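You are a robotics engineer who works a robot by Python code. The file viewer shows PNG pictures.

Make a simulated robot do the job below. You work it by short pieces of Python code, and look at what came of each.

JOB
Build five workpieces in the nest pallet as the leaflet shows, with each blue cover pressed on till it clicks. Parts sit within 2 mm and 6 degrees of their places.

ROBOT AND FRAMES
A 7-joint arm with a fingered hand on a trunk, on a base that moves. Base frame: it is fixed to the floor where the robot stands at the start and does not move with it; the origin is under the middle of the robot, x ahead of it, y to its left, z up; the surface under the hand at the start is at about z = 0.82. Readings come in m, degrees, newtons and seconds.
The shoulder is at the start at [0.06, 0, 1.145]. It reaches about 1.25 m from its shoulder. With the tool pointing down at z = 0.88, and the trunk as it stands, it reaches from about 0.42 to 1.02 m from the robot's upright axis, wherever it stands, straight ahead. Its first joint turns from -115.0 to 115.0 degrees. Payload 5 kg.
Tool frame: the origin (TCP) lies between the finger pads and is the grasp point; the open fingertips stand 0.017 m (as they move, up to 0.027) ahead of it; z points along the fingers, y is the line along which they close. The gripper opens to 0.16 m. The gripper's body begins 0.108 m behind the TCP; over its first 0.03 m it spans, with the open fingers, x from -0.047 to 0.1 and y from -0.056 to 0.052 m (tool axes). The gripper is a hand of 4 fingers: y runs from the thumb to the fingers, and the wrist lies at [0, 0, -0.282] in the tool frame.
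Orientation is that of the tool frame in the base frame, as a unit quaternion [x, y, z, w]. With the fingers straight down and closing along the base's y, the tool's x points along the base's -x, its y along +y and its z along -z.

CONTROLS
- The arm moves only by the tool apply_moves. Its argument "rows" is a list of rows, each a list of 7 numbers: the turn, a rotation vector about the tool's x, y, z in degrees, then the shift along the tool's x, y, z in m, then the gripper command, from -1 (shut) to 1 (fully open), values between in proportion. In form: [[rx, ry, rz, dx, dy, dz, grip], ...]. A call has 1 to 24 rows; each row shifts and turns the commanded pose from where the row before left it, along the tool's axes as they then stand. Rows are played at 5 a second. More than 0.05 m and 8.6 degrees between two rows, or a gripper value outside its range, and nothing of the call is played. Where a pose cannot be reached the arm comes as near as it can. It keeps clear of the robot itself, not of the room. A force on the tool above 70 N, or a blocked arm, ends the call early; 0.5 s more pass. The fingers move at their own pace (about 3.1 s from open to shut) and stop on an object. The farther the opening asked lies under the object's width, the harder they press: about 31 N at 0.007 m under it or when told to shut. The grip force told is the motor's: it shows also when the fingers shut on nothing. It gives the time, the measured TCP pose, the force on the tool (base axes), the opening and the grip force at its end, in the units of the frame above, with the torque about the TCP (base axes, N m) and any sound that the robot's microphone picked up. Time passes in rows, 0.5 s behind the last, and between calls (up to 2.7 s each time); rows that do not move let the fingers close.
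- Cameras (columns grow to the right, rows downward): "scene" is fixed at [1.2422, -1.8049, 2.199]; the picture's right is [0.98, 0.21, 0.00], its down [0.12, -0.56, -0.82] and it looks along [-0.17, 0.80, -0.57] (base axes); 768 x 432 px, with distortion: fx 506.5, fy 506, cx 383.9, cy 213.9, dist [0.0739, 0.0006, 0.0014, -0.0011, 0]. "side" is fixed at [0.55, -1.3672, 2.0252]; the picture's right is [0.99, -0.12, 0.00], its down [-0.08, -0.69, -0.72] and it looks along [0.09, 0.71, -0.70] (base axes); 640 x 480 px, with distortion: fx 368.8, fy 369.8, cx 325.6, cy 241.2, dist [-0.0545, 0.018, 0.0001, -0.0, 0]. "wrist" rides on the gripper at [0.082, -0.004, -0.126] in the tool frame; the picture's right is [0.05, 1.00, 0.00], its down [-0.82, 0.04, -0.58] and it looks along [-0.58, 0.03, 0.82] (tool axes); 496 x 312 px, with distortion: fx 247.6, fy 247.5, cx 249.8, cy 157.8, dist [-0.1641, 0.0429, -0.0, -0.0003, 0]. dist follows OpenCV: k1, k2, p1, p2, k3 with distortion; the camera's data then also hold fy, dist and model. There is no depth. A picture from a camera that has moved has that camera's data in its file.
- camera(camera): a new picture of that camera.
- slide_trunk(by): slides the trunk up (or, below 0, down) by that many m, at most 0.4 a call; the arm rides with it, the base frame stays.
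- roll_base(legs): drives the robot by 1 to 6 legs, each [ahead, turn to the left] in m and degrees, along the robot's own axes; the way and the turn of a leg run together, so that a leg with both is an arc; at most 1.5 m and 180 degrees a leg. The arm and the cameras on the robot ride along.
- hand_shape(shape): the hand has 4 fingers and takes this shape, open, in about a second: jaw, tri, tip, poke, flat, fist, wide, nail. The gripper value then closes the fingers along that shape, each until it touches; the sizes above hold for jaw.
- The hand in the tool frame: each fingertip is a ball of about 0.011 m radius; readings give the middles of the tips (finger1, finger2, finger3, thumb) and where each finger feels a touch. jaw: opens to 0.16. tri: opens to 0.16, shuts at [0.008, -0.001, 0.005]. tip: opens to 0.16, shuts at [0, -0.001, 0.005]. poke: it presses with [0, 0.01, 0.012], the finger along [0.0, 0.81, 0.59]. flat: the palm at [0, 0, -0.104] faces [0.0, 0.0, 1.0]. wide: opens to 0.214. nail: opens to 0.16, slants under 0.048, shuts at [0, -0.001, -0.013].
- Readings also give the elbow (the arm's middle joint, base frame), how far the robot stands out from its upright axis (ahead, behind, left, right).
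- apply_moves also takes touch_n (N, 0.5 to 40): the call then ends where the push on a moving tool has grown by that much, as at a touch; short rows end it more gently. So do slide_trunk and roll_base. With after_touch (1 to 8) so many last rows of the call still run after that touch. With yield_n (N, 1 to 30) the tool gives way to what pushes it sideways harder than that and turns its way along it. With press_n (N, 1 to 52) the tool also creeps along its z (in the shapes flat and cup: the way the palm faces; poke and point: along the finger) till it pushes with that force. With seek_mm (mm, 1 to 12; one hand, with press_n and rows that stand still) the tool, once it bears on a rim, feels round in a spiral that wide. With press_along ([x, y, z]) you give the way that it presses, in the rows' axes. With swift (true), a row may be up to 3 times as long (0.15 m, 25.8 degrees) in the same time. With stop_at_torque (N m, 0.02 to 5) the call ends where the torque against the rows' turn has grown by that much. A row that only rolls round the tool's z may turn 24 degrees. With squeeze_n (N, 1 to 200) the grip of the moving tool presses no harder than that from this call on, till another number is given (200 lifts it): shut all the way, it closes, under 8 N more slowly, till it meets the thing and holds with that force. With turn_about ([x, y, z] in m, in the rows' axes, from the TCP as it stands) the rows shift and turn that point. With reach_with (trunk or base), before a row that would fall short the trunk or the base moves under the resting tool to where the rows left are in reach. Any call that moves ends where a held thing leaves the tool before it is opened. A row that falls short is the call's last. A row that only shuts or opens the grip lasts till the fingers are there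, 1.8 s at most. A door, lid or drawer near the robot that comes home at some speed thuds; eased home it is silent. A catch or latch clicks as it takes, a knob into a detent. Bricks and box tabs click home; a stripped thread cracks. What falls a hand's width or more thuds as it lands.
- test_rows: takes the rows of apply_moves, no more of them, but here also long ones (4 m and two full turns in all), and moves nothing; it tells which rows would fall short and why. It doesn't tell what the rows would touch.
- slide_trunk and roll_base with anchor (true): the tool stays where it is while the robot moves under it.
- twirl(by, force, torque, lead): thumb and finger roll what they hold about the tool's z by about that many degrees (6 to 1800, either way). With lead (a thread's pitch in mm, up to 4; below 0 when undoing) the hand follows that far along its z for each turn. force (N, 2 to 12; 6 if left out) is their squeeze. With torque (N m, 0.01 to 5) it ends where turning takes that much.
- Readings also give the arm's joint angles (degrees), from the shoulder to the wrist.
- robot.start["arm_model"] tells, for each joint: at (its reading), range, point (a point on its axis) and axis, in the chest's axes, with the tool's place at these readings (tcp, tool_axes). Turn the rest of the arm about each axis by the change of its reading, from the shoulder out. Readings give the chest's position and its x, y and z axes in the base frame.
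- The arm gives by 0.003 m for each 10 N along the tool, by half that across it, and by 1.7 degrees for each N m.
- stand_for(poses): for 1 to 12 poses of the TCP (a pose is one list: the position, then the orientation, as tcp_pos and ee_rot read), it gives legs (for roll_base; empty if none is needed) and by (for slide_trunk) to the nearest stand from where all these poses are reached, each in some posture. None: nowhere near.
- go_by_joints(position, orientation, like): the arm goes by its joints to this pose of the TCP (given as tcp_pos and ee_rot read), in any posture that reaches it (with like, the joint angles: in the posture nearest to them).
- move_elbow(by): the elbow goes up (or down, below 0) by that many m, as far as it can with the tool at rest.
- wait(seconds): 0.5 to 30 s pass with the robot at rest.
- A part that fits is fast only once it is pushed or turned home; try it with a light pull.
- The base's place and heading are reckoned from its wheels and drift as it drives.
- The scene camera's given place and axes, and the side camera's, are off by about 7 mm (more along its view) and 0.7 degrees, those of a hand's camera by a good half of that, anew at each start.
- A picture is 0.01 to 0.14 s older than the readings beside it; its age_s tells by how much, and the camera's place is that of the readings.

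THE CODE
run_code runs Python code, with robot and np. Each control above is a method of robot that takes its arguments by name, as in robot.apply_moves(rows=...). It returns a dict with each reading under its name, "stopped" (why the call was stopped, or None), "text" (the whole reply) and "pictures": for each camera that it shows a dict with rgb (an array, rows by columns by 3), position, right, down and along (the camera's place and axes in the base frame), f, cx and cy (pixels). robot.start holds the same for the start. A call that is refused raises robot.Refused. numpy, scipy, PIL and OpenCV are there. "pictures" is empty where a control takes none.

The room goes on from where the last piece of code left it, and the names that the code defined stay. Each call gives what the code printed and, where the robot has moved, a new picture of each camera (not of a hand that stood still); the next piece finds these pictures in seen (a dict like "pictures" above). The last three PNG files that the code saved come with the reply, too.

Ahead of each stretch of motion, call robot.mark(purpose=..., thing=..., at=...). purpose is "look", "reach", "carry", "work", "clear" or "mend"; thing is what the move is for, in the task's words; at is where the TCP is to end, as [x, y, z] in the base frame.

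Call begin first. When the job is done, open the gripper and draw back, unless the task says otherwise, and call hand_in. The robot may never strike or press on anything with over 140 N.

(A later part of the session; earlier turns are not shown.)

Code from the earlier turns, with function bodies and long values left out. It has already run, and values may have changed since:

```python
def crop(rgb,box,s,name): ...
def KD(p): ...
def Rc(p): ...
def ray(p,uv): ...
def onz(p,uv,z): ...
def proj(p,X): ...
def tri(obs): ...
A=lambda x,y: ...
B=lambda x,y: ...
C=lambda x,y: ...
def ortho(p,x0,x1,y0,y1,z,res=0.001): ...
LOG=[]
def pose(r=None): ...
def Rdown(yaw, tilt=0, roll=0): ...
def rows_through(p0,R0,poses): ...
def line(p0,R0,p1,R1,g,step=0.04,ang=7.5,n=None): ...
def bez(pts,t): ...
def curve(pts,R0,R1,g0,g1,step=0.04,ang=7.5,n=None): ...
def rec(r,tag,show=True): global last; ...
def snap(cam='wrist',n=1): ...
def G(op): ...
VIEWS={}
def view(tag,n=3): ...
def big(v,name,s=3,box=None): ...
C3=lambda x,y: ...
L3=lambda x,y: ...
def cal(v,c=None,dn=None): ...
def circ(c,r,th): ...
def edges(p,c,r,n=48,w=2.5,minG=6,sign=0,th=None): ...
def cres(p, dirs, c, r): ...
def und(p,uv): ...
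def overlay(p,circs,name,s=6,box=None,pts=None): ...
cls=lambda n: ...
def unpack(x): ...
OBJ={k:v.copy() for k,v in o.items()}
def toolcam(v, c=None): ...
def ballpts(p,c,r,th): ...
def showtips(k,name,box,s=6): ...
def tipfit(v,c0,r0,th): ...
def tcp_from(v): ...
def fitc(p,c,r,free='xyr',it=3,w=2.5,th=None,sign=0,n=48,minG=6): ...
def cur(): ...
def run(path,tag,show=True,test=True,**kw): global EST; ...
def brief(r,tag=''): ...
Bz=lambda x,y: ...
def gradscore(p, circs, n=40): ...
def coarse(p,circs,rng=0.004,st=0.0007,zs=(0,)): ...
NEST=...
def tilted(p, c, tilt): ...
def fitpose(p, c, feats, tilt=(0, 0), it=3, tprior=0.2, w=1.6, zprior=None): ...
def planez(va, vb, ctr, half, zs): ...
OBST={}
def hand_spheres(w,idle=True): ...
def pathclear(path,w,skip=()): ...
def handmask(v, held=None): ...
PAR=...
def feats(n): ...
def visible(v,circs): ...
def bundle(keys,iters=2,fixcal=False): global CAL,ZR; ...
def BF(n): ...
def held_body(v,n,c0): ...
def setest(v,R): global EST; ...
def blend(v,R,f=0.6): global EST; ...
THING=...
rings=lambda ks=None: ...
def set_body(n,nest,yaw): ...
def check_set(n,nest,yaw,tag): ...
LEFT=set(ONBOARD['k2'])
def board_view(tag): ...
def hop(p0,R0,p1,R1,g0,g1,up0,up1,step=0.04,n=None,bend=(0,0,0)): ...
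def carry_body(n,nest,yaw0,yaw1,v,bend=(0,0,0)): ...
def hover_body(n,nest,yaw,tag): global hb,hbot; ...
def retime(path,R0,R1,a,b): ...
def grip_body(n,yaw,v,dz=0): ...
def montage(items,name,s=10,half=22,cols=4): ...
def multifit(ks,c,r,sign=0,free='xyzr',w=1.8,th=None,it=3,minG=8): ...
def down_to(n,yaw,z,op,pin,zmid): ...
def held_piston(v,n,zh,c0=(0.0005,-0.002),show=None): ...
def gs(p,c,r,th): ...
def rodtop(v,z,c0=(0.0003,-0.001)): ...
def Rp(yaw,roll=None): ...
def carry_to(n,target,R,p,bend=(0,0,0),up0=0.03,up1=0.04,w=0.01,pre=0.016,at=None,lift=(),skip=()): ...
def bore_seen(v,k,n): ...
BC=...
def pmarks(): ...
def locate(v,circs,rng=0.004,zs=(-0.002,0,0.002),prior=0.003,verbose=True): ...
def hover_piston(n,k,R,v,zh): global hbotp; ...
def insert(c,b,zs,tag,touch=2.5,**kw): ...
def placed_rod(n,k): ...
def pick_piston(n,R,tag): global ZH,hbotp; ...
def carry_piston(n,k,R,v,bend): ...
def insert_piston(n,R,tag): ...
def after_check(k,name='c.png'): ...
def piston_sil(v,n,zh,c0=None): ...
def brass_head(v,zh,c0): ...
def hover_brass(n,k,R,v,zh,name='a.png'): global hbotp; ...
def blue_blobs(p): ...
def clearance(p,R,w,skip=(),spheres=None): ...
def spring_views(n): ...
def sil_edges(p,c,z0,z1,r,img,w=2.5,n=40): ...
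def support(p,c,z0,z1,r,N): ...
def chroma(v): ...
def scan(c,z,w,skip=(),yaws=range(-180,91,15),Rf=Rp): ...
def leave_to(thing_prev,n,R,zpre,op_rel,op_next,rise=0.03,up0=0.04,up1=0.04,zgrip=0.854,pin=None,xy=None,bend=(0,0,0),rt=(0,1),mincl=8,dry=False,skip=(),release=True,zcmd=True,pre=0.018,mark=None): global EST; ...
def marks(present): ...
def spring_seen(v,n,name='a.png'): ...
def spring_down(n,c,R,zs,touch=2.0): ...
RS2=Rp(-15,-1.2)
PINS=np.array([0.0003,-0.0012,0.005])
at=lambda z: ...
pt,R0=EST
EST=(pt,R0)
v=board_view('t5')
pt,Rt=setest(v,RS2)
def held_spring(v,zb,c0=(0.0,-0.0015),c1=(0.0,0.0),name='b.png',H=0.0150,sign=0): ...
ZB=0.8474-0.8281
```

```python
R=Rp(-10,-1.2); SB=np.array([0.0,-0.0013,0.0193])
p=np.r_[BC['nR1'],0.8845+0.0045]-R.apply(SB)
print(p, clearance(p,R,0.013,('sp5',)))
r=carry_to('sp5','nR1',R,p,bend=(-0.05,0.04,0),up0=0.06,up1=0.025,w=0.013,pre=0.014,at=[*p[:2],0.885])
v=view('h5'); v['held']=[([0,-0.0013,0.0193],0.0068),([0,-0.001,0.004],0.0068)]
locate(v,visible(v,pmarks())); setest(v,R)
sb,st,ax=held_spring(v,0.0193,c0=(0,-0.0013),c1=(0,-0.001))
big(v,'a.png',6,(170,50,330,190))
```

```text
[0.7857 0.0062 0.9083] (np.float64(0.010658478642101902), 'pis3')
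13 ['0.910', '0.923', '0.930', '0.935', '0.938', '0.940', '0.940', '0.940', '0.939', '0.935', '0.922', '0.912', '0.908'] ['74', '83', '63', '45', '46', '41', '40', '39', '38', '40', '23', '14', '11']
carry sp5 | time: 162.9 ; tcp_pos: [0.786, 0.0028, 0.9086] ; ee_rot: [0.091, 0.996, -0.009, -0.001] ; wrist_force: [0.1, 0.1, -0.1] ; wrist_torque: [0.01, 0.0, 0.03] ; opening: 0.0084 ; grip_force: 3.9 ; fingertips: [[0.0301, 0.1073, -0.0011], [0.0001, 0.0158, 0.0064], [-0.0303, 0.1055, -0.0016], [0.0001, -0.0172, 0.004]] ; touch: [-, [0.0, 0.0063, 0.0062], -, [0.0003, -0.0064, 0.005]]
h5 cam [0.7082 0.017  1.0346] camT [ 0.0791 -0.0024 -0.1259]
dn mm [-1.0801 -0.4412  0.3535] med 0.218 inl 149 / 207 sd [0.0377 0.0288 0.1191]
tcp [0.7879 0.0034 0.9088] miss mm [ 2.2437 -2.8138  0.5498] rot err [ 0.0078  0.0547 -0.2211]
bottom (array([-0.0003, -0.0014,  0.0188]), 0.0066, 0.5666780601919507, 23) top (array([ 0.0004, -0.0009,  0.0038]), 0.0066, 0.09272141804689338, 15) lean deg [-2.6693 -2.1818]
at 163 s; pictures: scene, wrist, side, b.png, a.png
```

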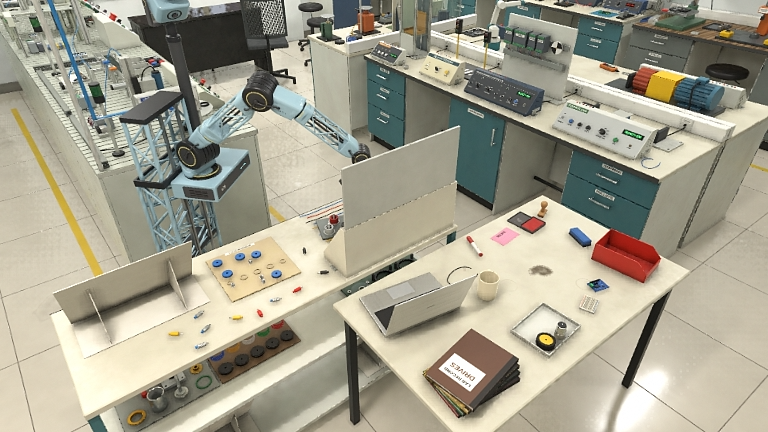

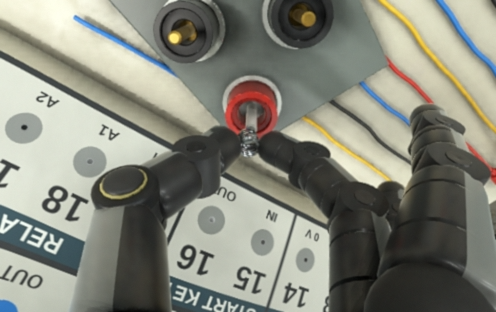

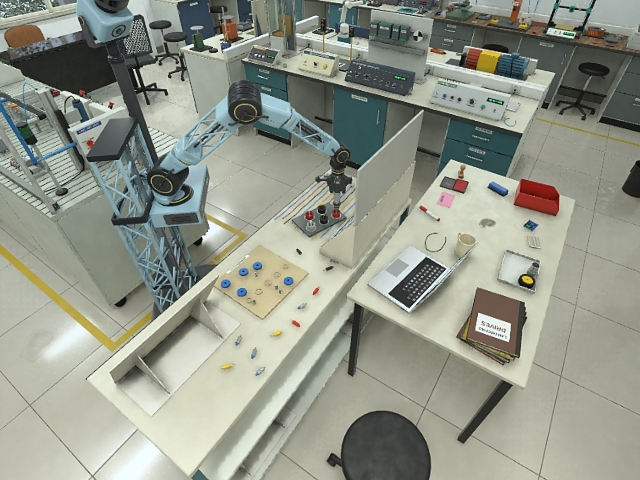

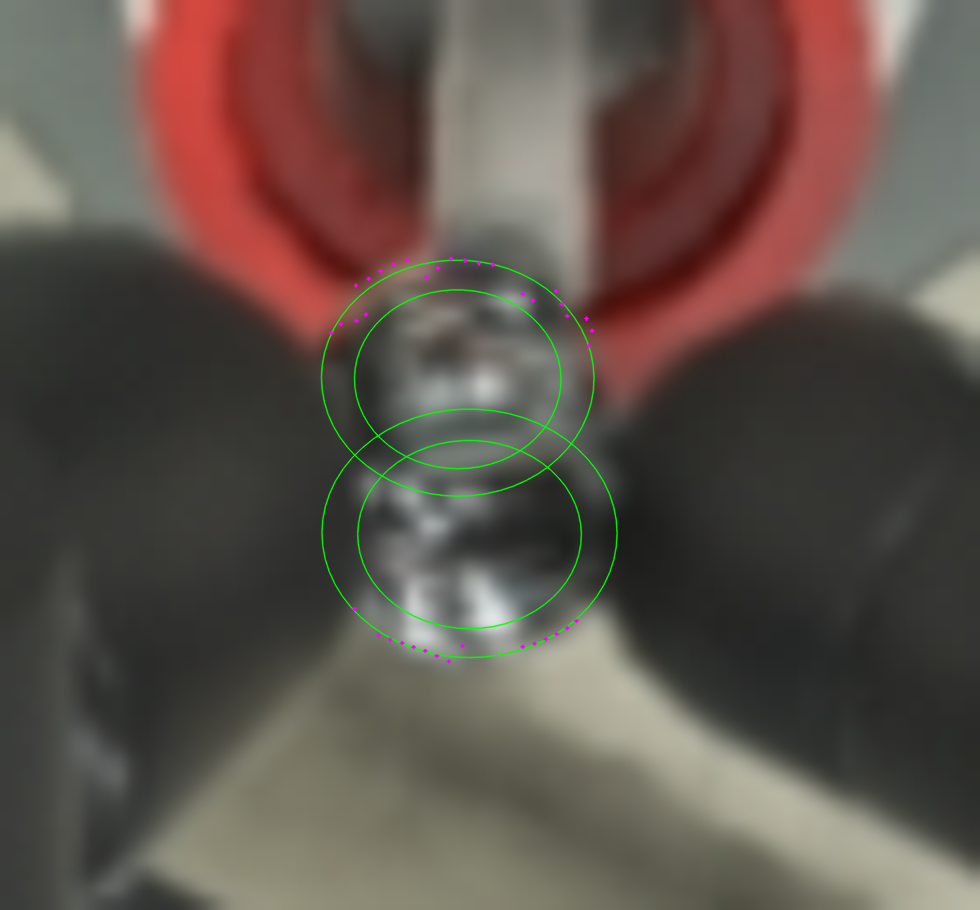

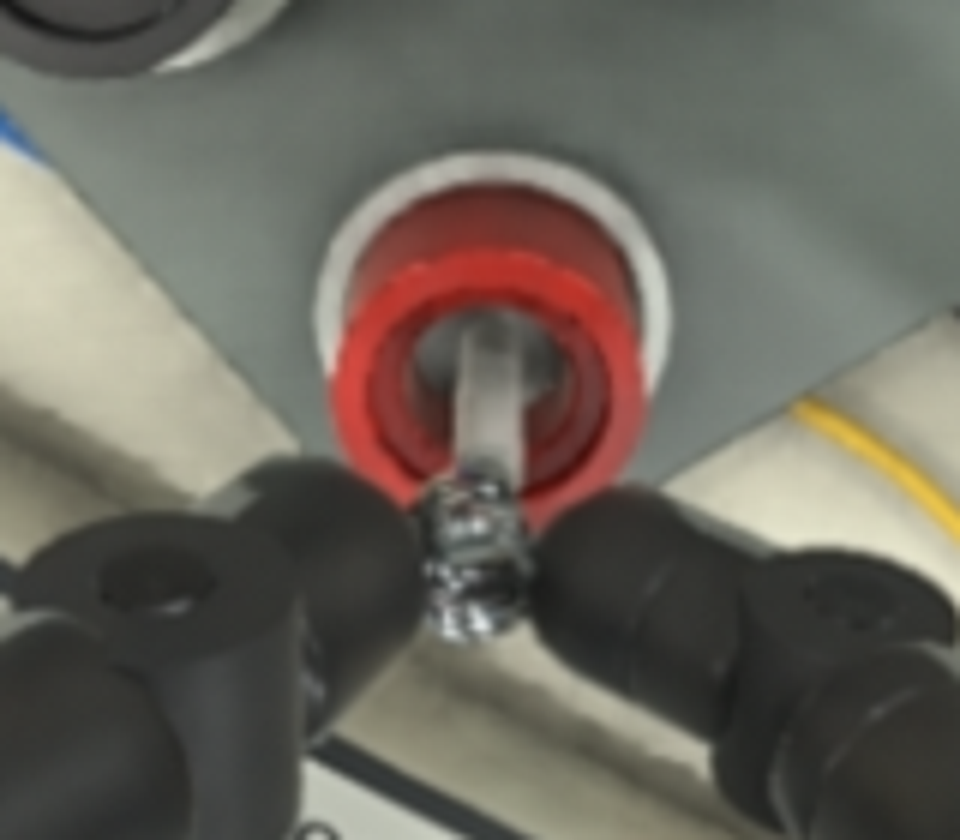

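```python
p_=cal(v)
overlay(p_,[([*BC['nR1'],0.8845],0.0036),([*BC['nR1'],0.864],0.004),([*BC['nR1'],0.864],0.0199),([*BC['nR1'],0.864],0.0157),([*BC['nR1'],0.850],0.004),([*BC['nB1'],0.8845],0.0036),([*BC['nB2'],0.8845],0.0036)],'a.png',12,(215,70,290,165))
pt,Rt=tcp_from(v); print('spring bottom world',pt+Rt.apply(SB))
for k in ['nB1','nB2']:
    print(k,fitc(p_,[*BC[k],0.8845],0.0036,free='xy',w=2,n=24,minG=4)[:4],BC[k])
print([q for q in VIEWS if q.startswith('after')])
for q in [q for q in VIEWS if q.startswith('after')][-5:]:
    va=VIEWS[q]; 
    if 'dn' not in va: locate(va,visible(va,pmarks()),verbose=False)
    pa=cal(va); pt_,_=tcp_from(va); k=min(BC,key=lambda k:np.linalg.norm(BC[k]-pt_[:2]))
    print(q,k,fitc(pa,[*BC[k],0.8845],0.0036,free='xy',w=2,n=24,minG=4)[:4],BC[k])
```

```text
spring bottom world [0.7876 0.0017 0.8895]
nB1 (array([ 0.7189, -0.033 ,  0.8845]), 0.0036, 0.1988302938157317, 20) [ 0.7194 -0.0335]
nB2 (array([0.7189, 0.0448, 0.8845]), 0.0036, 0.2945626007173952, 19) [0.7188 0.0445]
['after37', 'after42', 'after48', 'after54', 'after60']
after37 nR1 (array([0.7846, 0.0047, 0.8845]), 0.0036, 0.26615824749370776, 23) [0.7854 0.0045]
after42 nS (array([ 0.6523, -0.071 ,  0.8845]), 0.0036, 0.4294429805927432, 21) [ 0.6532 -0.071 ]
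after48 nR2 (array([0.6528, 0.0069, 0.8845]), 0.0036, 0.5533993326730424, 20) [0.6528 0.0069]
after54 nB1 (array([ 0.7186, -0.0329,  0.8845]), 0.0036, 0.2618081911543838, 21) [ 0.7194 -0.0335]
after60 nB2 (array([0.718 , 0.0444, 0.8845]), 0.0036, 0.1855903039807772, 23) [0.7188 0.0445]
at 163 s; pictures: a.png
```

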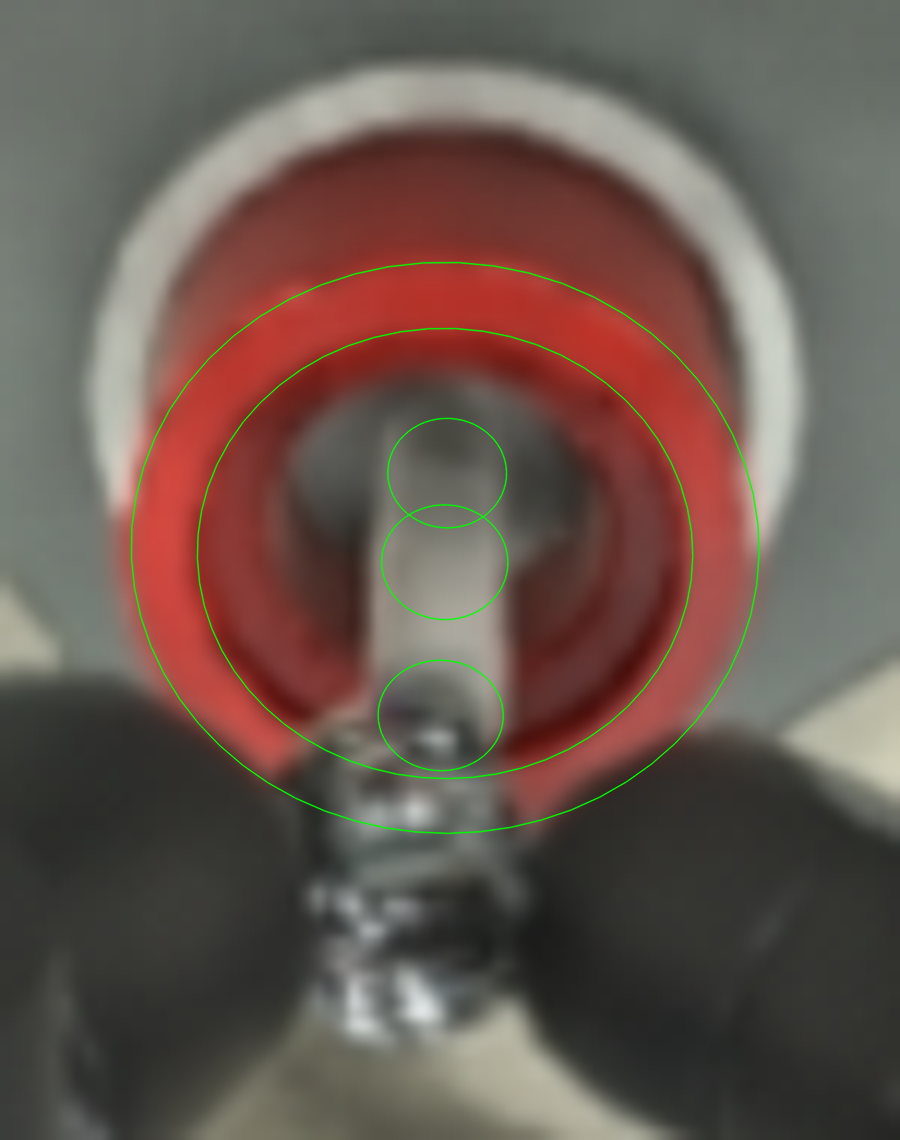

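```python
b=pt+Rt.apply(SB); c=np.array([0.7853,0.0044])
r=insert(b[:2]+0.85*(c-b[:2]),b,[0.8875,0.8862],'align sp5',touch=2.0)
HS=[([0,-0.0013,0.0193],0.0068),([0,-0.001,0.004],0.0068)]
v=view('h5b'); v['held']=HS
locate(v,visible(v,pmarks())); pt,Rt=setest(v,R); print('spring bottom world',pt+Rt.apply(SB))
p_=cal(v)
overlay(p_,[([*BC['nR1'],0.8845],0.0036),([*BC['nR1'],0.864],0.0199),([*BC['nR1'],0.864],0.0157),(pt+Rt.apply(SB),0.0066)],'a.png',12,(215,70,290,165))
```

```text
align sp5 | time: 163.7 ; tcp_pos: [0.7839, 0.0064, 0.9054] ; ee_rot: [0.09, 0.996, -0.009, -0.001] ; wrist_force: [0.4, -0.1, -0.7] ; wrist_torque: [-0.01, -0.04, 0.01] ; opening: 0.0084 ; grip_force: 3.8 ; fingertips: [[0.0301, 0.1073, -0.0011], [0.0001, 0.0158, 0.0064], [-0.0303, 0.1055, -0.0016], [0.0001, -0.0172, 0.004]] ; touch: [-, [-0.0003, 0.0066, 0.0062], -, [-0.0008, -0.0059, 0.0047]]
h5b cam [0.7045 0.0201 1.0325] camT [ 0.0806 -0.0031 -0.127 ]
dn mm [-1.027  -0.9208 -0.4375] med 0.171 inl 160 / 214 sd [0.0336 0.0261 0.0946]
tcp [0.7846 0.0062 0.9061] miss mm [-1.407   0.5719  0.6051] rot err [ 0.0792 -0.0601 -0.1515]
spring bottom world [0.7843 0.0046 0.8868]
at 164 s; pictures: scene, wrist, side, a.png
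```

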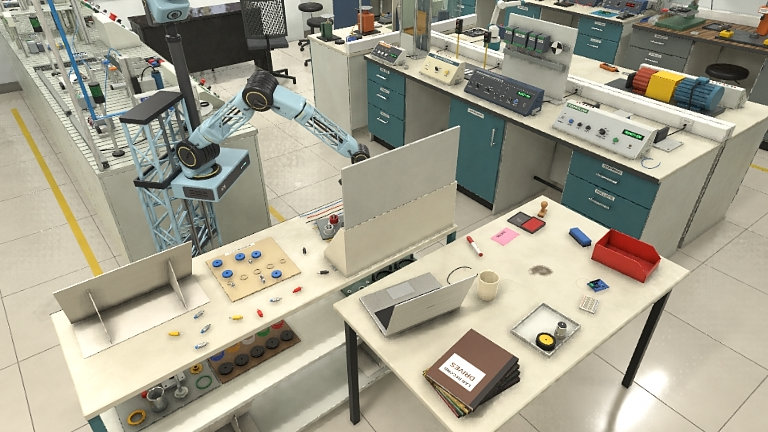

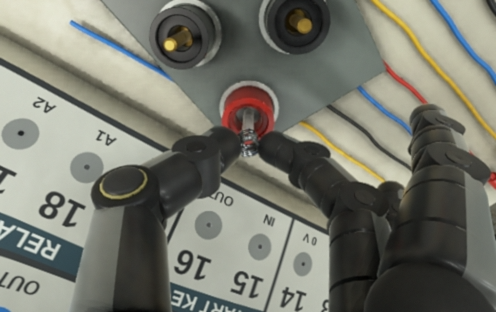

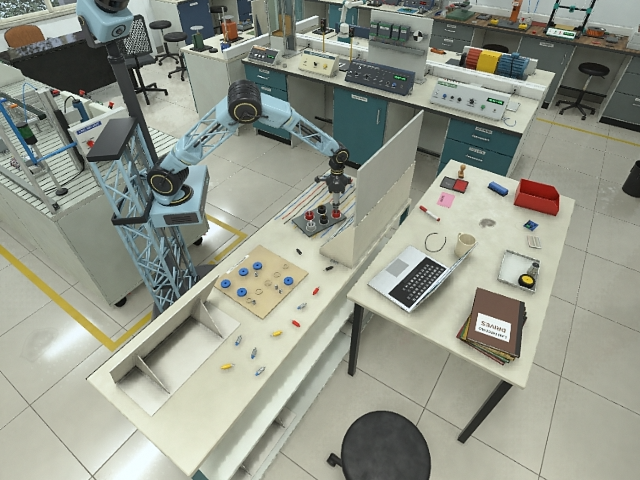

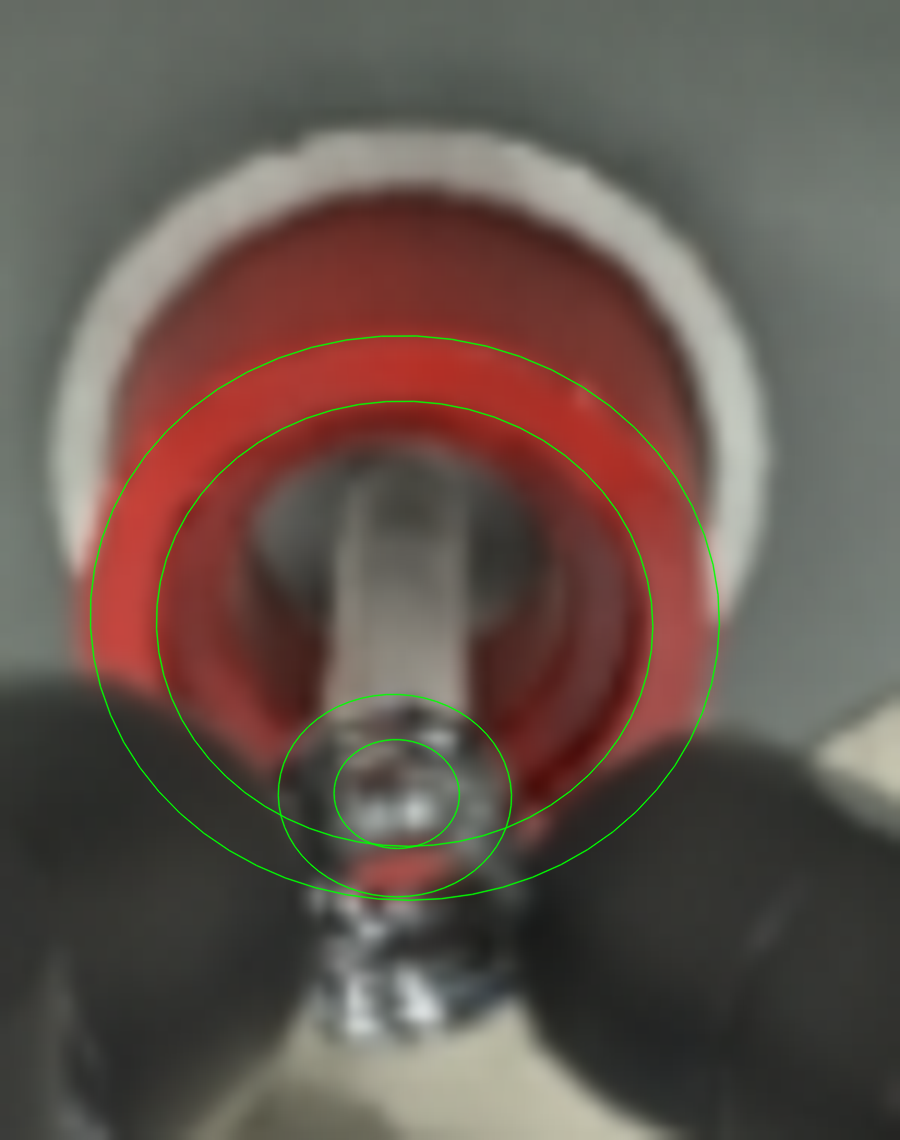

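```python
b=pt+Rt.apply(SB)
r=insert(b[:2]+0.65*(c-b[:2]),b,[0.8855,0.8825,0.879,0.874,0.869,0.8665],'thread sp5',touch=2.0)
v=view('i5'); v['held']=HS
locate(v,visible(v,pmarks())); pt,Rt=setest(v,R); print('spring bottom world',pt+Rt.apply(SB))
p_=cal(v)
overlay(p_,[([*BC['nR1'],0.8845],0.0036),([*BC['nR1'],0.864],0.0199),(pt+Rt.apply(SB),0.0066)],'a.png',10,(205,85,300,180))
```

```text
thread sp5 | time: 165.3 ; tcp_pos: [0.7835, 0.0069, 0.8837] ; ee_rot: [0.09, 0.996, -0.009, -0.001] ; wrist_force: [-0.4, 0.2, -0.5] ; wrist_torque: [-0.01, -0.01, 0.01] ; opening: 0.0084 ; grip_force: 4.0 ; fingertips: [[0.0301, 0.1073, -0.0011], [0.0001, 0.0158, 0.0064], [-0.0303, 0.1055, -0.0016], [0.0001, -0.0172, 0.004]] ; touch: [-, [0.0005, 0.0072, 0.0067], -, [0.0004, -0.0058, 0.0054]]
i5 cam [0.7053 0.0202 1.0108] camT [ 0.0794 -0.0032 -0.127 ]
dn mm [-0.555  -0.4115 -0.0722] med 0.184 inl 154 / 192 sd [0.0305 0.0249 0.0785]
tcp [0.7858 0.0067 0.8847] miss mm [ 0.5379  0.5533 -1.0602] rot err [ 0.0805 -0.0407 -0.2802]
spring bottom world [0.7855 0.005  0.8654]
at 165 s; pictures: scene, wrist, side, a.png
```

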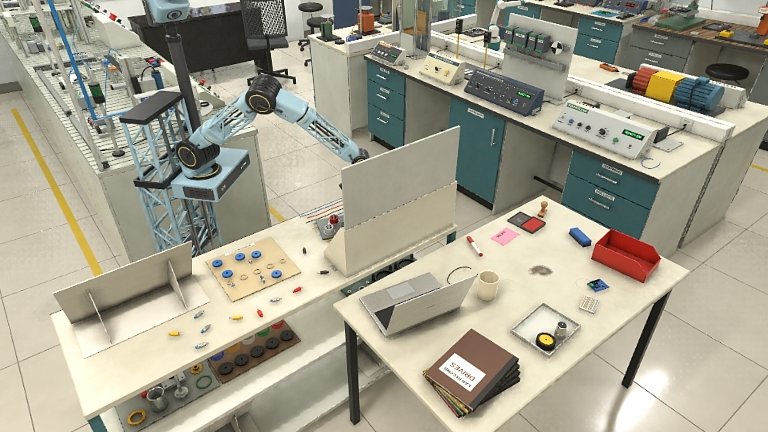

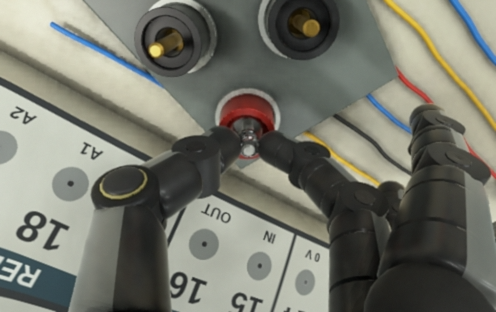

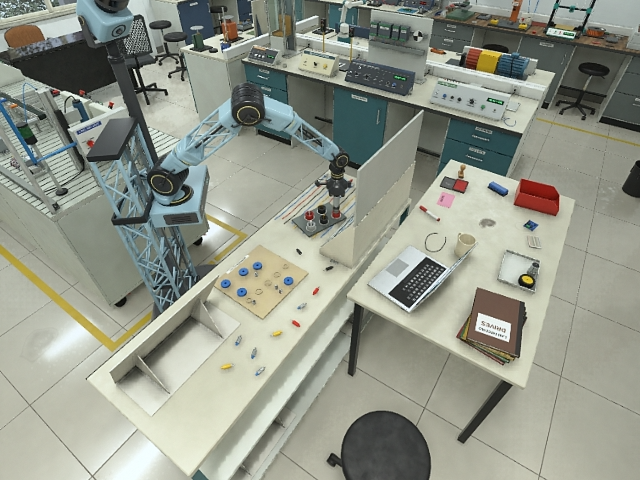

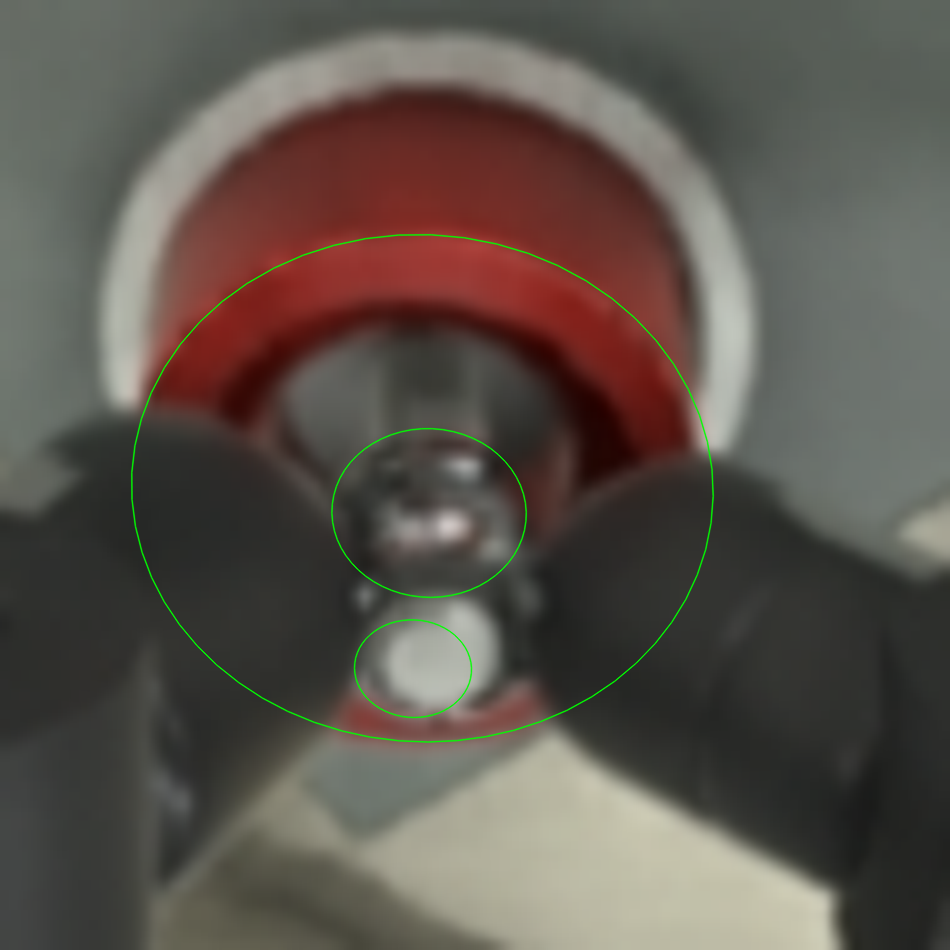

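```python
def let_go(thing,op,rise=0.03,dwell=1):
    global EST
    pt,R0=EST; g=G(op); up=pt+[0,0,rise]
    robot.mark(purpose='clear',thing=thing,at=list(map(float,up)))
    r=run([(pt,R0,g)]*dwell+[(pt+[0,0,min(0.010,rise/2)],R0,g),(up,R0,g)],'release',test=False)
    v=view(f'after{len(LOG)}',3); locate(v,visible(v,pmarks())); return v
def reach(n,R,zpre,op0,op_next,up0=0.04,up1=0.04,zgrip=0.8466,pin=None,xy=None,bend=(0,0,0),rt=(0,1),mincl=8,dry=False,skip=(),pre=0.018):
    pt,R0=EST; pin=PINS if pin is None else pin
    p=np.r_[OBJ[n] if xy is None else xy,zpre]-R.apply(pin); g=G(op0); e=p+[0,0,pre]
    path2=hop(pt,R0,e,R,g,G(op_next),up0,up1,bend=bend)
    nn=max(len(path2),int(np.ceil(np.degrees((R0.inv()*R).magnitude())/8.2/(rt[1]-rt[0]))))
    path2=retime(hop(pt,R0,e,R,g,G(op_next),up0,up1,bend=bend,n=nn),R0,R,*rt)+[(p+[0,0,pre*0.25],R,G(op_next)),(p,R,G(op_next))]
    cl=pathclear(path2,op_next,(*NEST,n,*skip)); print(len(path2),cl); assert min(map(float,cl))>mincl
    if dry: return path2
    robot.mark(purpose='reach',thing=THING[n],at=[*map(float,p[:2]),zgrip])
    return run(path2,'above '+n)
va=let_go('spring',0.022)
OBST.pop('sp5')
print(fitc(cal(va),[*BC['nR1'],0.8840],0.0036,free='xy',w=2,n=24,minG=4)[:4])
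big(va,'a.png',10,(205,70,300,165))
```

```text
release | time: 167.5 ; tcp_pos: [0.7846, 0.0047, 0.9149] ; ee_rot: [0.091, 0.996, -0.009, -0.001] ; wrist_force: [0.5, 1.0, 0.4] ; wrist_torque: [0.0, -0.01, 0.04] ; opening: 0.0202 ; grip_force: 0.1 ; fingertips: [[0.0302, 0.1253, -0.0152], [-0.0008, 0.0216, 0.0074], [-0.0306, 0.1228, -0.0129], [0.0004, -0.0244, 0.0049]]
after69 cam [0.7052 0.0193 1.0415] camT [ 0.0808 -0.0023 -0.1266]
dn mm [-0.2499 -0.9005 -0.4543] med 0.209 inl 168 / 238 sd [0.0359 0.0278 0.099 ]
(array([0.7851, 0.0049, 0.884 ]), 0.0036, 0.26169496676682286, 24)
at 168 s; pictures: scene, wrist, side, a.png
```

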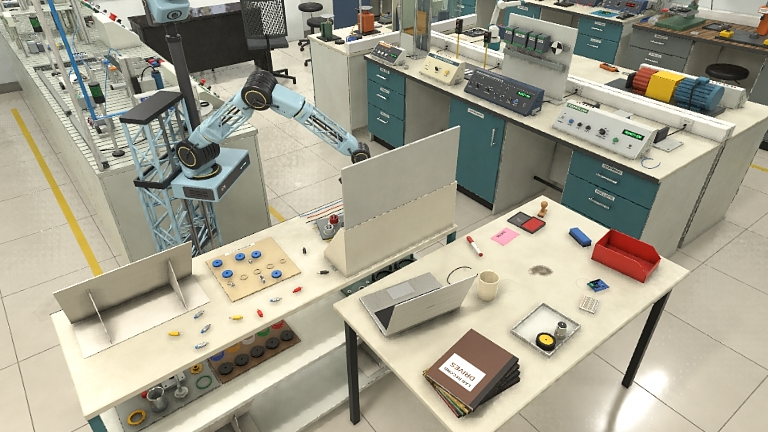

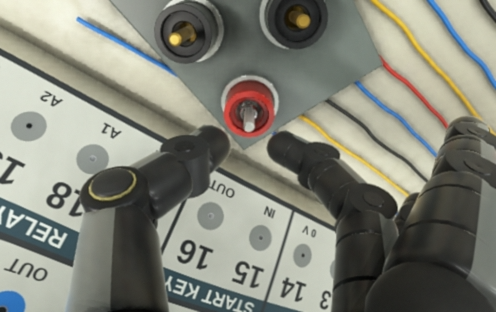

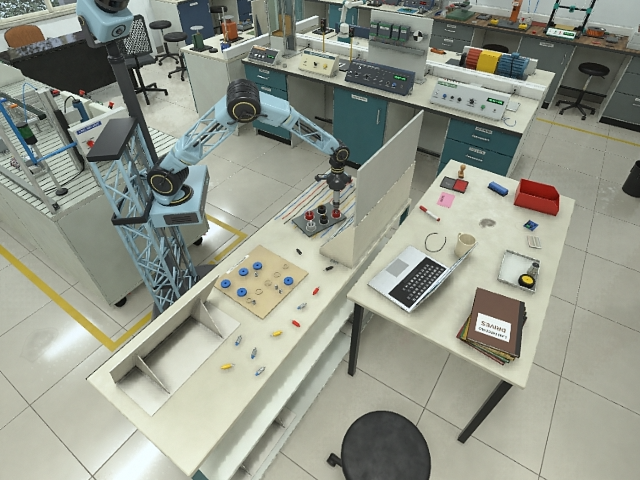

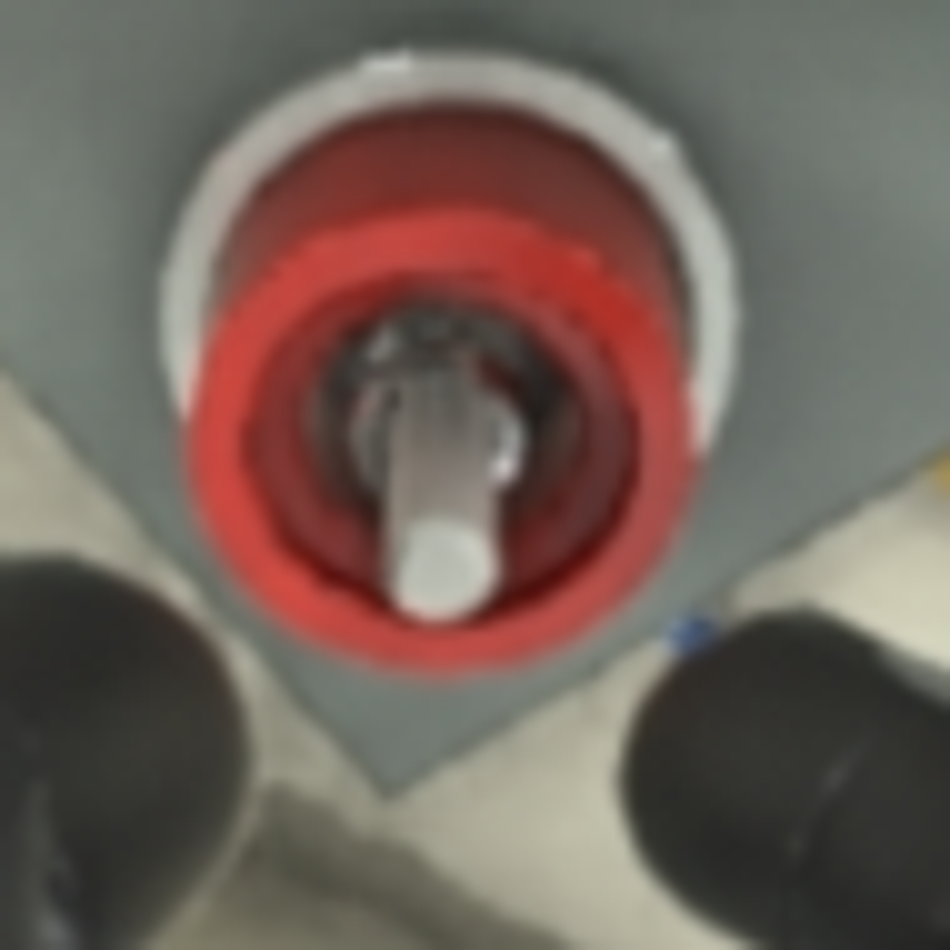

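```python
Rs=lambda y:Rp(y,-1.2)
for n in ['sp4','sp3','sp2','sp1']:
    print(n,scan(OBJ[n],0.8466,0.022,(n,),yaws=range(-90,31,10),Rf=Rs))
blend(va,R); print(EST[0])
pp=reach('sp4',Rs(-60),0.864,0.022,0.022,up0=0.02,up1=0.05,bend=(-0.08,0.05,0),dry=True)
print([np.round(q,3) for q,Q,g in pp])
```

```text
sp4 -90:6sp3 -80:3plug1 -70:7 -60:4cov5 -50:4cov5 -40:7 -30:7 -20:-3collarpis3 -10:-3collarpis3 0:-3collarpis3 10:-5sp3 20:-7sp3 30:-8sp3
sp3 -90:5sp4 -80:6cov5 -70:5cov5 -60:5cov5 -50:6cov5 -40:4collarbr2 -30:2collarpis3 -20:-0collarpis3 -10:2sp4 0:-3sp4 10:-7sp4 20:-12sp4 30:-13sp4
sp2 -90:2cov3 -80:-3collarpis3 -70:-3collarpis3 -60:3collarpis3 -50:6cov4 -40:3cov4 -30:0cov4 -20:-1cov4 -10:-2cov4 0:-2cov4 10:-1cov4 20:1cov4 30:3cov4
sp1 -90:-5sp4 -80:-7sp4 -70:-8sp3 -60:-3sp4 -50:-8sp4 -40:-8sp3 -30:0sp3 -20:-1collarpis2 -10:-3collarpis2 0:1collarbr1 10:-2cov2 20:-8cov2 30:-6cov2
[0.7862 0.0053 0.9152]
16 ['29', '27', '31', '34', '38', '29', '40', '59', '51', '41', '50', '61', '48', '33', '22', '18']
[array([ 0.758, -0.018,  0.925]), array([ 0.73 , -0.045,  0.928]), array([ 0.704, -0.074,  0.93 ]), array([ 0.678, -0.103,  0.931]), array([ 0.653, -0.133,  0.932]), array([ 0.63 , -0.165,  0.932]), array([ 0.608, -0.197,  0.932]), array([ 0.587, -0.23 ,  0.931]), array([ 0.567, -0.263,  0.929]), array([ 0.548, -0.297,  0.927]), array([ 0.531, -0.332,  0.923]), array([ 0.515, -0.368,  0.918]), array([ 0.502, -0.403,  0.91 ]), array([ 0.493, -0.431,  0.887]), array([ 0.493, -0.431,  0.873]), array([ 0.493, -0.431,  0.869])]
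at 168 s; pictures: none, as the robot has not moved
```

```python
R=Rs(-35)
r=reach('sp4',R,0.864,0.022,0.022,up0=0.02,up1=0.05,bend=(-0.08,0.05,0))
v=board_view('p4'); pt,Rt=setest(v,R); c=spring_seen(v,'sp4'); print('in tool',Rt.inv().apply(np.r_[c,0.8416]-pt))
```

```text
16 ['29', '26', '34', '31', '33', '32', '46', '65', '74', '64', '58', '61', '50', '33', '22', '19']
above sp4 | time: 171.3 ; tcp_pos: [0.49, -0.4292, 0.8677] ; ee_rot: [0.298, 0.954, -0.011, -0.005] ; wrist_force: [-0.5, 0.8, -0.5] ; wrist_torque: [-0.01, -0.01, 0.03] ; opening: 0.0202 ; grip_force: 0.0 ; fingertips: [[0.0302, 0.1253, -0.0152], [-0.0008, 0.0216, 0.0074], [-0.0306, 0.1228, -0.0129], [0.0004, -0.0244, 0.0049]]
p4 cam [ 0.4223 -0.3844  0.9947] camT [ 0.0815 -0.0047 -0.1267]
dn mm [ 1.0027  0.7418 -1.3537] med 0.25 inl 330 / 445 sd [0.0284 0.0262 0.0622]
tcp [ 0.4913 -0.4295  0.8673] miss mm [-1.3943  0.7794 -1.6694] rot err [-0.1231  0.0711  0.3147]
spring [ 0.4915 -0.4315] map [ 0.4917 -0.4312] res 0.23 40
in tool [-0.0013 -0.001   0.0257]
at 171 s; pictures: scene, wrist, side, a.png
```

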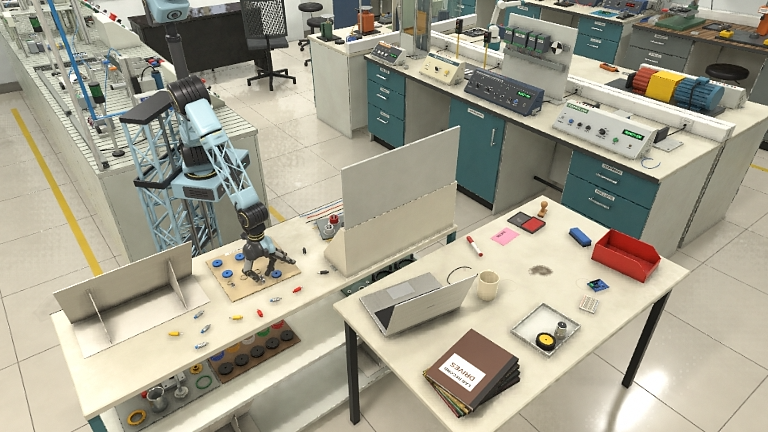

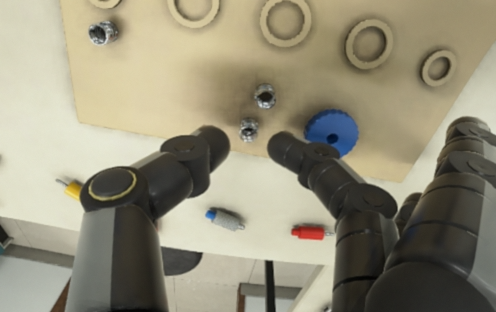

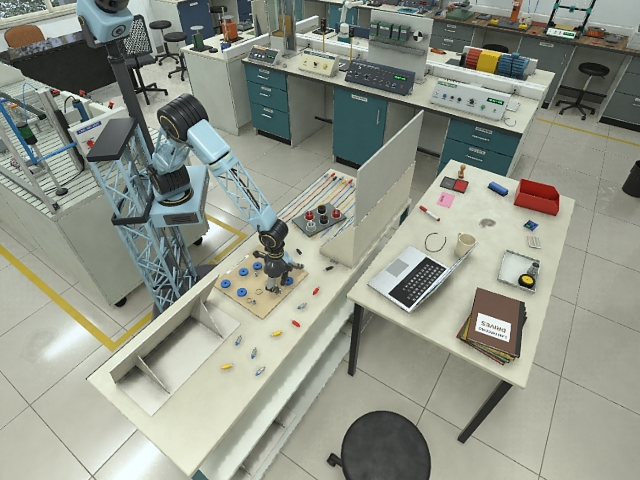

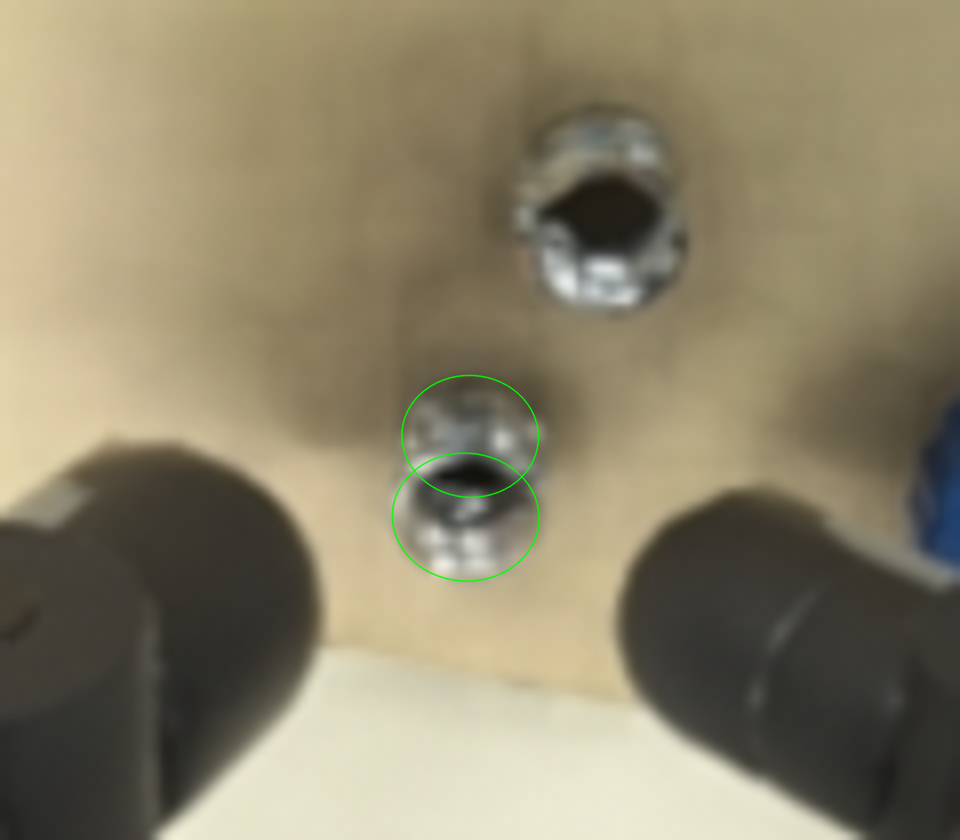

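```python
def sdown(n,c,R,z=0.8472,gain=0.8):
    pt,R0=EST; cur_=(pt+R.apply(PINS))[:2]; cc=cur_+gain*(c-cur_)
    r=spring_down(n,cc,R,[0.859,0.852,0.8485,z])
    v=board_view('g'+n); pt,Rt=setest(v,R); c2=spring_seen(v,n); q=Rt.inv().apply(np.r_[c2,0.8416]-pt); print('in tool',q,'map in tool',Rt.inv().apply(np.r_[c,0.8416]-pt))
    return v,q
v,q=sdown('sp4',c,R)
```

```text
down sp4 | time: 172.6 ; tcp_pos: [0.4916, -0.4302, 0.8496] ; ee_rot: [0.303, 0.953, -0.011, -0.004] ; wrist_force: [0.3, -0.6, -0.8] ; wrist_torque: [-0.01, -0.01, 0.01] ; opening: 0.0202 ; grip_force: 0.1 ; fingertips: [[0.0302, 0.1253, -0.0152], [-0.0008, 0.0216, 0.0074], [-0.0306, 0.1228, -0.0129], [0.0004, -0.0244, 0.0049]]
gsp4 cam [ 0.4234 -0.3842  0.9764] camT [ 0.0824 -0.0048 -0.1266]
dn mm [ 1.1729 -0.4241 -1.4615] med 0.26 inl 235 / 352 sd [0.0272 0.0272 0.0557]
tcp [ 0.4921 -0.4309  0.8488] miss mm [-0.137  -0.4704  1.5974] rot err [-0.0406  0.1216 -0.1847]
spring [ 0.4918 -0.4311] map [ 0.4917 -0.4312] res 0.24 38
in tool [ 0.0001 -0.0002  0.0072] map in tool [ 0.0001 -0.0007  0.0072]
at 173 s; pictures: scene, wrist, side, a.png
```

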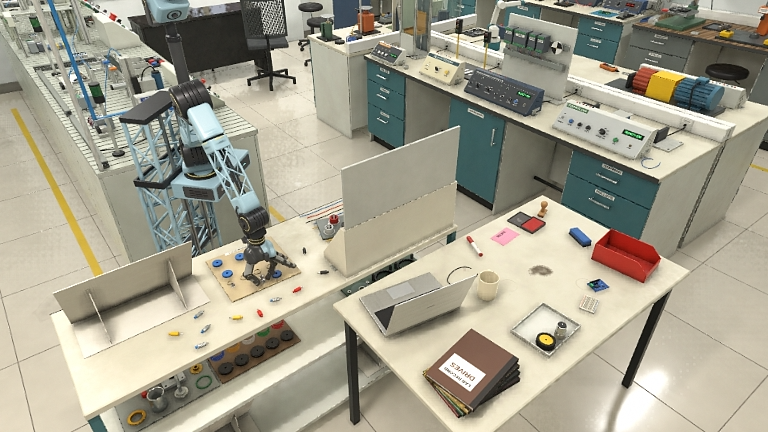

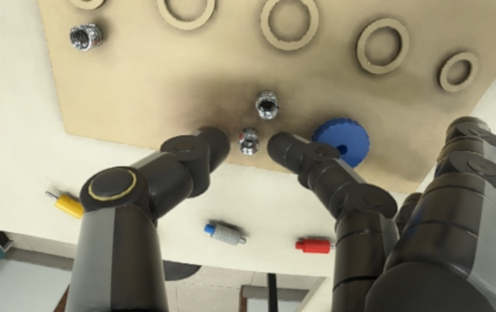

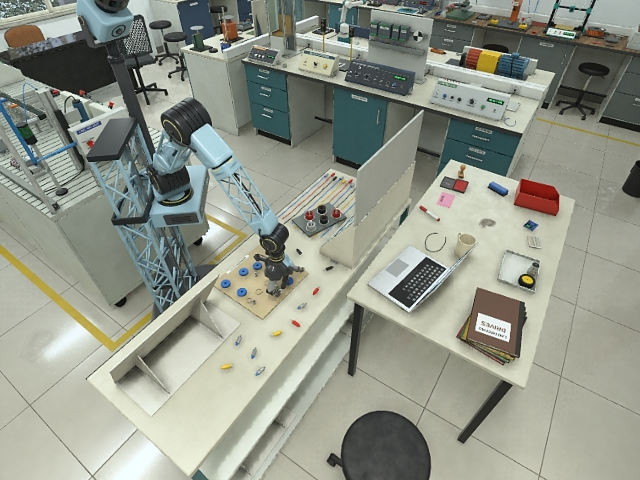

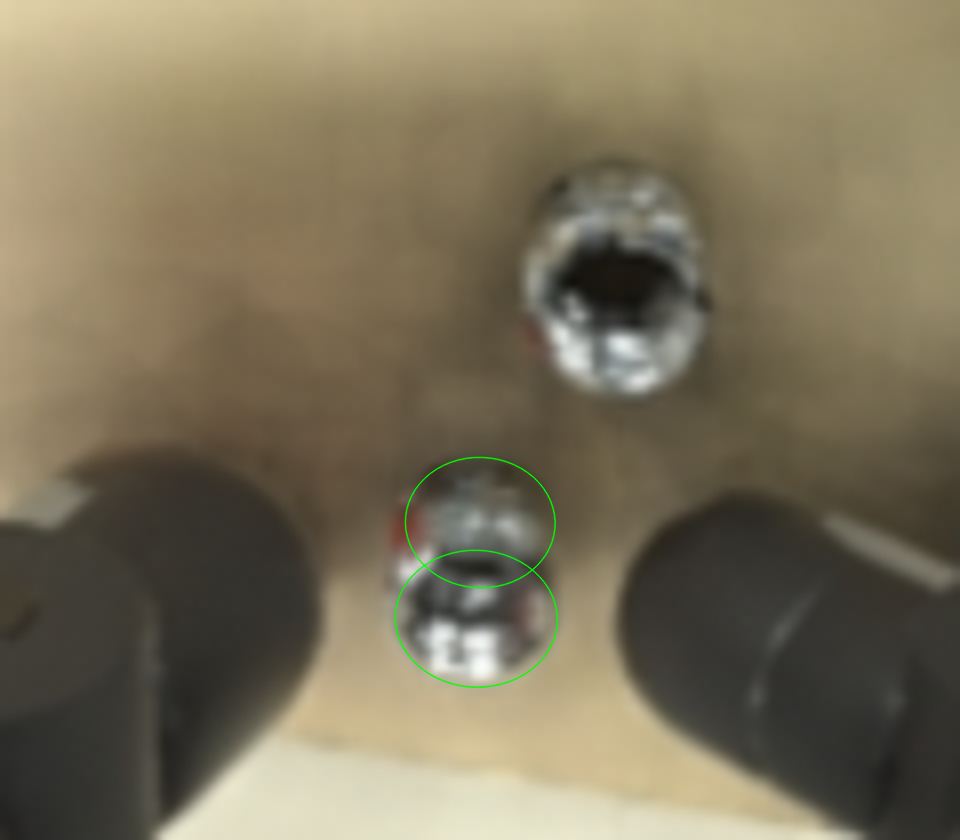

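```python
pt,R0=EST
tgt=pt+R.apply([0,0.0006,0]); tgt[2]=0.8470
r=run([(tgt,R,G(0.022))],'last bit',touch_n=2.0)
v=board_view('g4b'); pt,Rt=setest(v,R); c2=spring_seen(v,'sp4'); print('in tool',Rt.inv().apply(np.r_[c2,0.8416]-pt),Rt.inv().apply(np.r_[c,0.8416]-pt))
ok=(pt[2]<0.8478) and abs(Rt.inv().apply(np.r_[c,0.8416]-pt)[1]+0.0012)<0.0008
if ok:
    r=run([(pt,R,-1)]*2,'close',squeeze_n=4)
    v=board_view('c4'); big(v,'b.png',8,(190,70,310,175))
```

```text
last bit | time: 173.3 ; tcp_pos: [0.4898, -0.43, 0.8475] ; ee_rot: [0.303, 0.953, -0.011, -0.004] ; wrist_force: [0.4, -0.6, 0.0] ; wrist_torque: [0.0, 0.02, -0.02] ; opening: 0.0202 ; grip_force: 0.1 ; fingertips: [[0.0302, 0.1253, -0.0152], [-0.0008, 0.0216, 0.0074], [-0.0306, 0.1228, -0.0129], [0.0004, -0.0244, 0.0049]]
g4b cam [ 0.425  -0.3839  0.9728] camT [ 0.0796 -0.0027 -0.1252]
dn mm [-0.4367  0.0163  0.2942] med 0.26 inl 241 / 352 sd [0.0281 0.0282 0.0601]
tcp [ 0.4921 -0.4302  0.847 ] miss mm [-0.3103  0.1564 -0.0158] rot err [-0.1018  0.1149 -0.1491]
spring [ 0.4916 -0.4311] map [ 0.4917 -0.4312] res 0.21 40
in tool [-0.0001 -0.0009  0.0054] [-0.0002 -0.0013  0.0054]
close | time: 174.7 ; tcp_pos: [0.4899, -0.43, 0.8475] ; ee_rot: [0.303, 0.953, -0.011, -0.004] ; wrist_force: [-0.7, 0.3, -0.9] ; mean force: [-0.27, 0.21, -0.04] ; wrist_torque: [-0.01, 0.01, -0.01] ; opening: 0.0098 ; grip_force: 3.8 ; fingertips: [[0.0296, 0.1101, -0.0022], [0.0001, 0.015, 0.006], [-0.0301, 0.1122, -0.0054], [-0.0003, -0.0176, 0.004]] ; touch: [-, [0.0006, 0.007, 0.0058], -, [-0.0004, -0.0069, 0.0041]]
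c4 cam [ 0.425  -0.3839  0.9729] camT [ 0.0797 -0.0028 -0.1253]
dn mm [-0.3451 -0.1275  0.3676] med 0.262 inl 242 / 373 sd [0.0266 0.0268 0.0549]
at 175 s; pictures: scene, wrist, side, a.png, b.png
```

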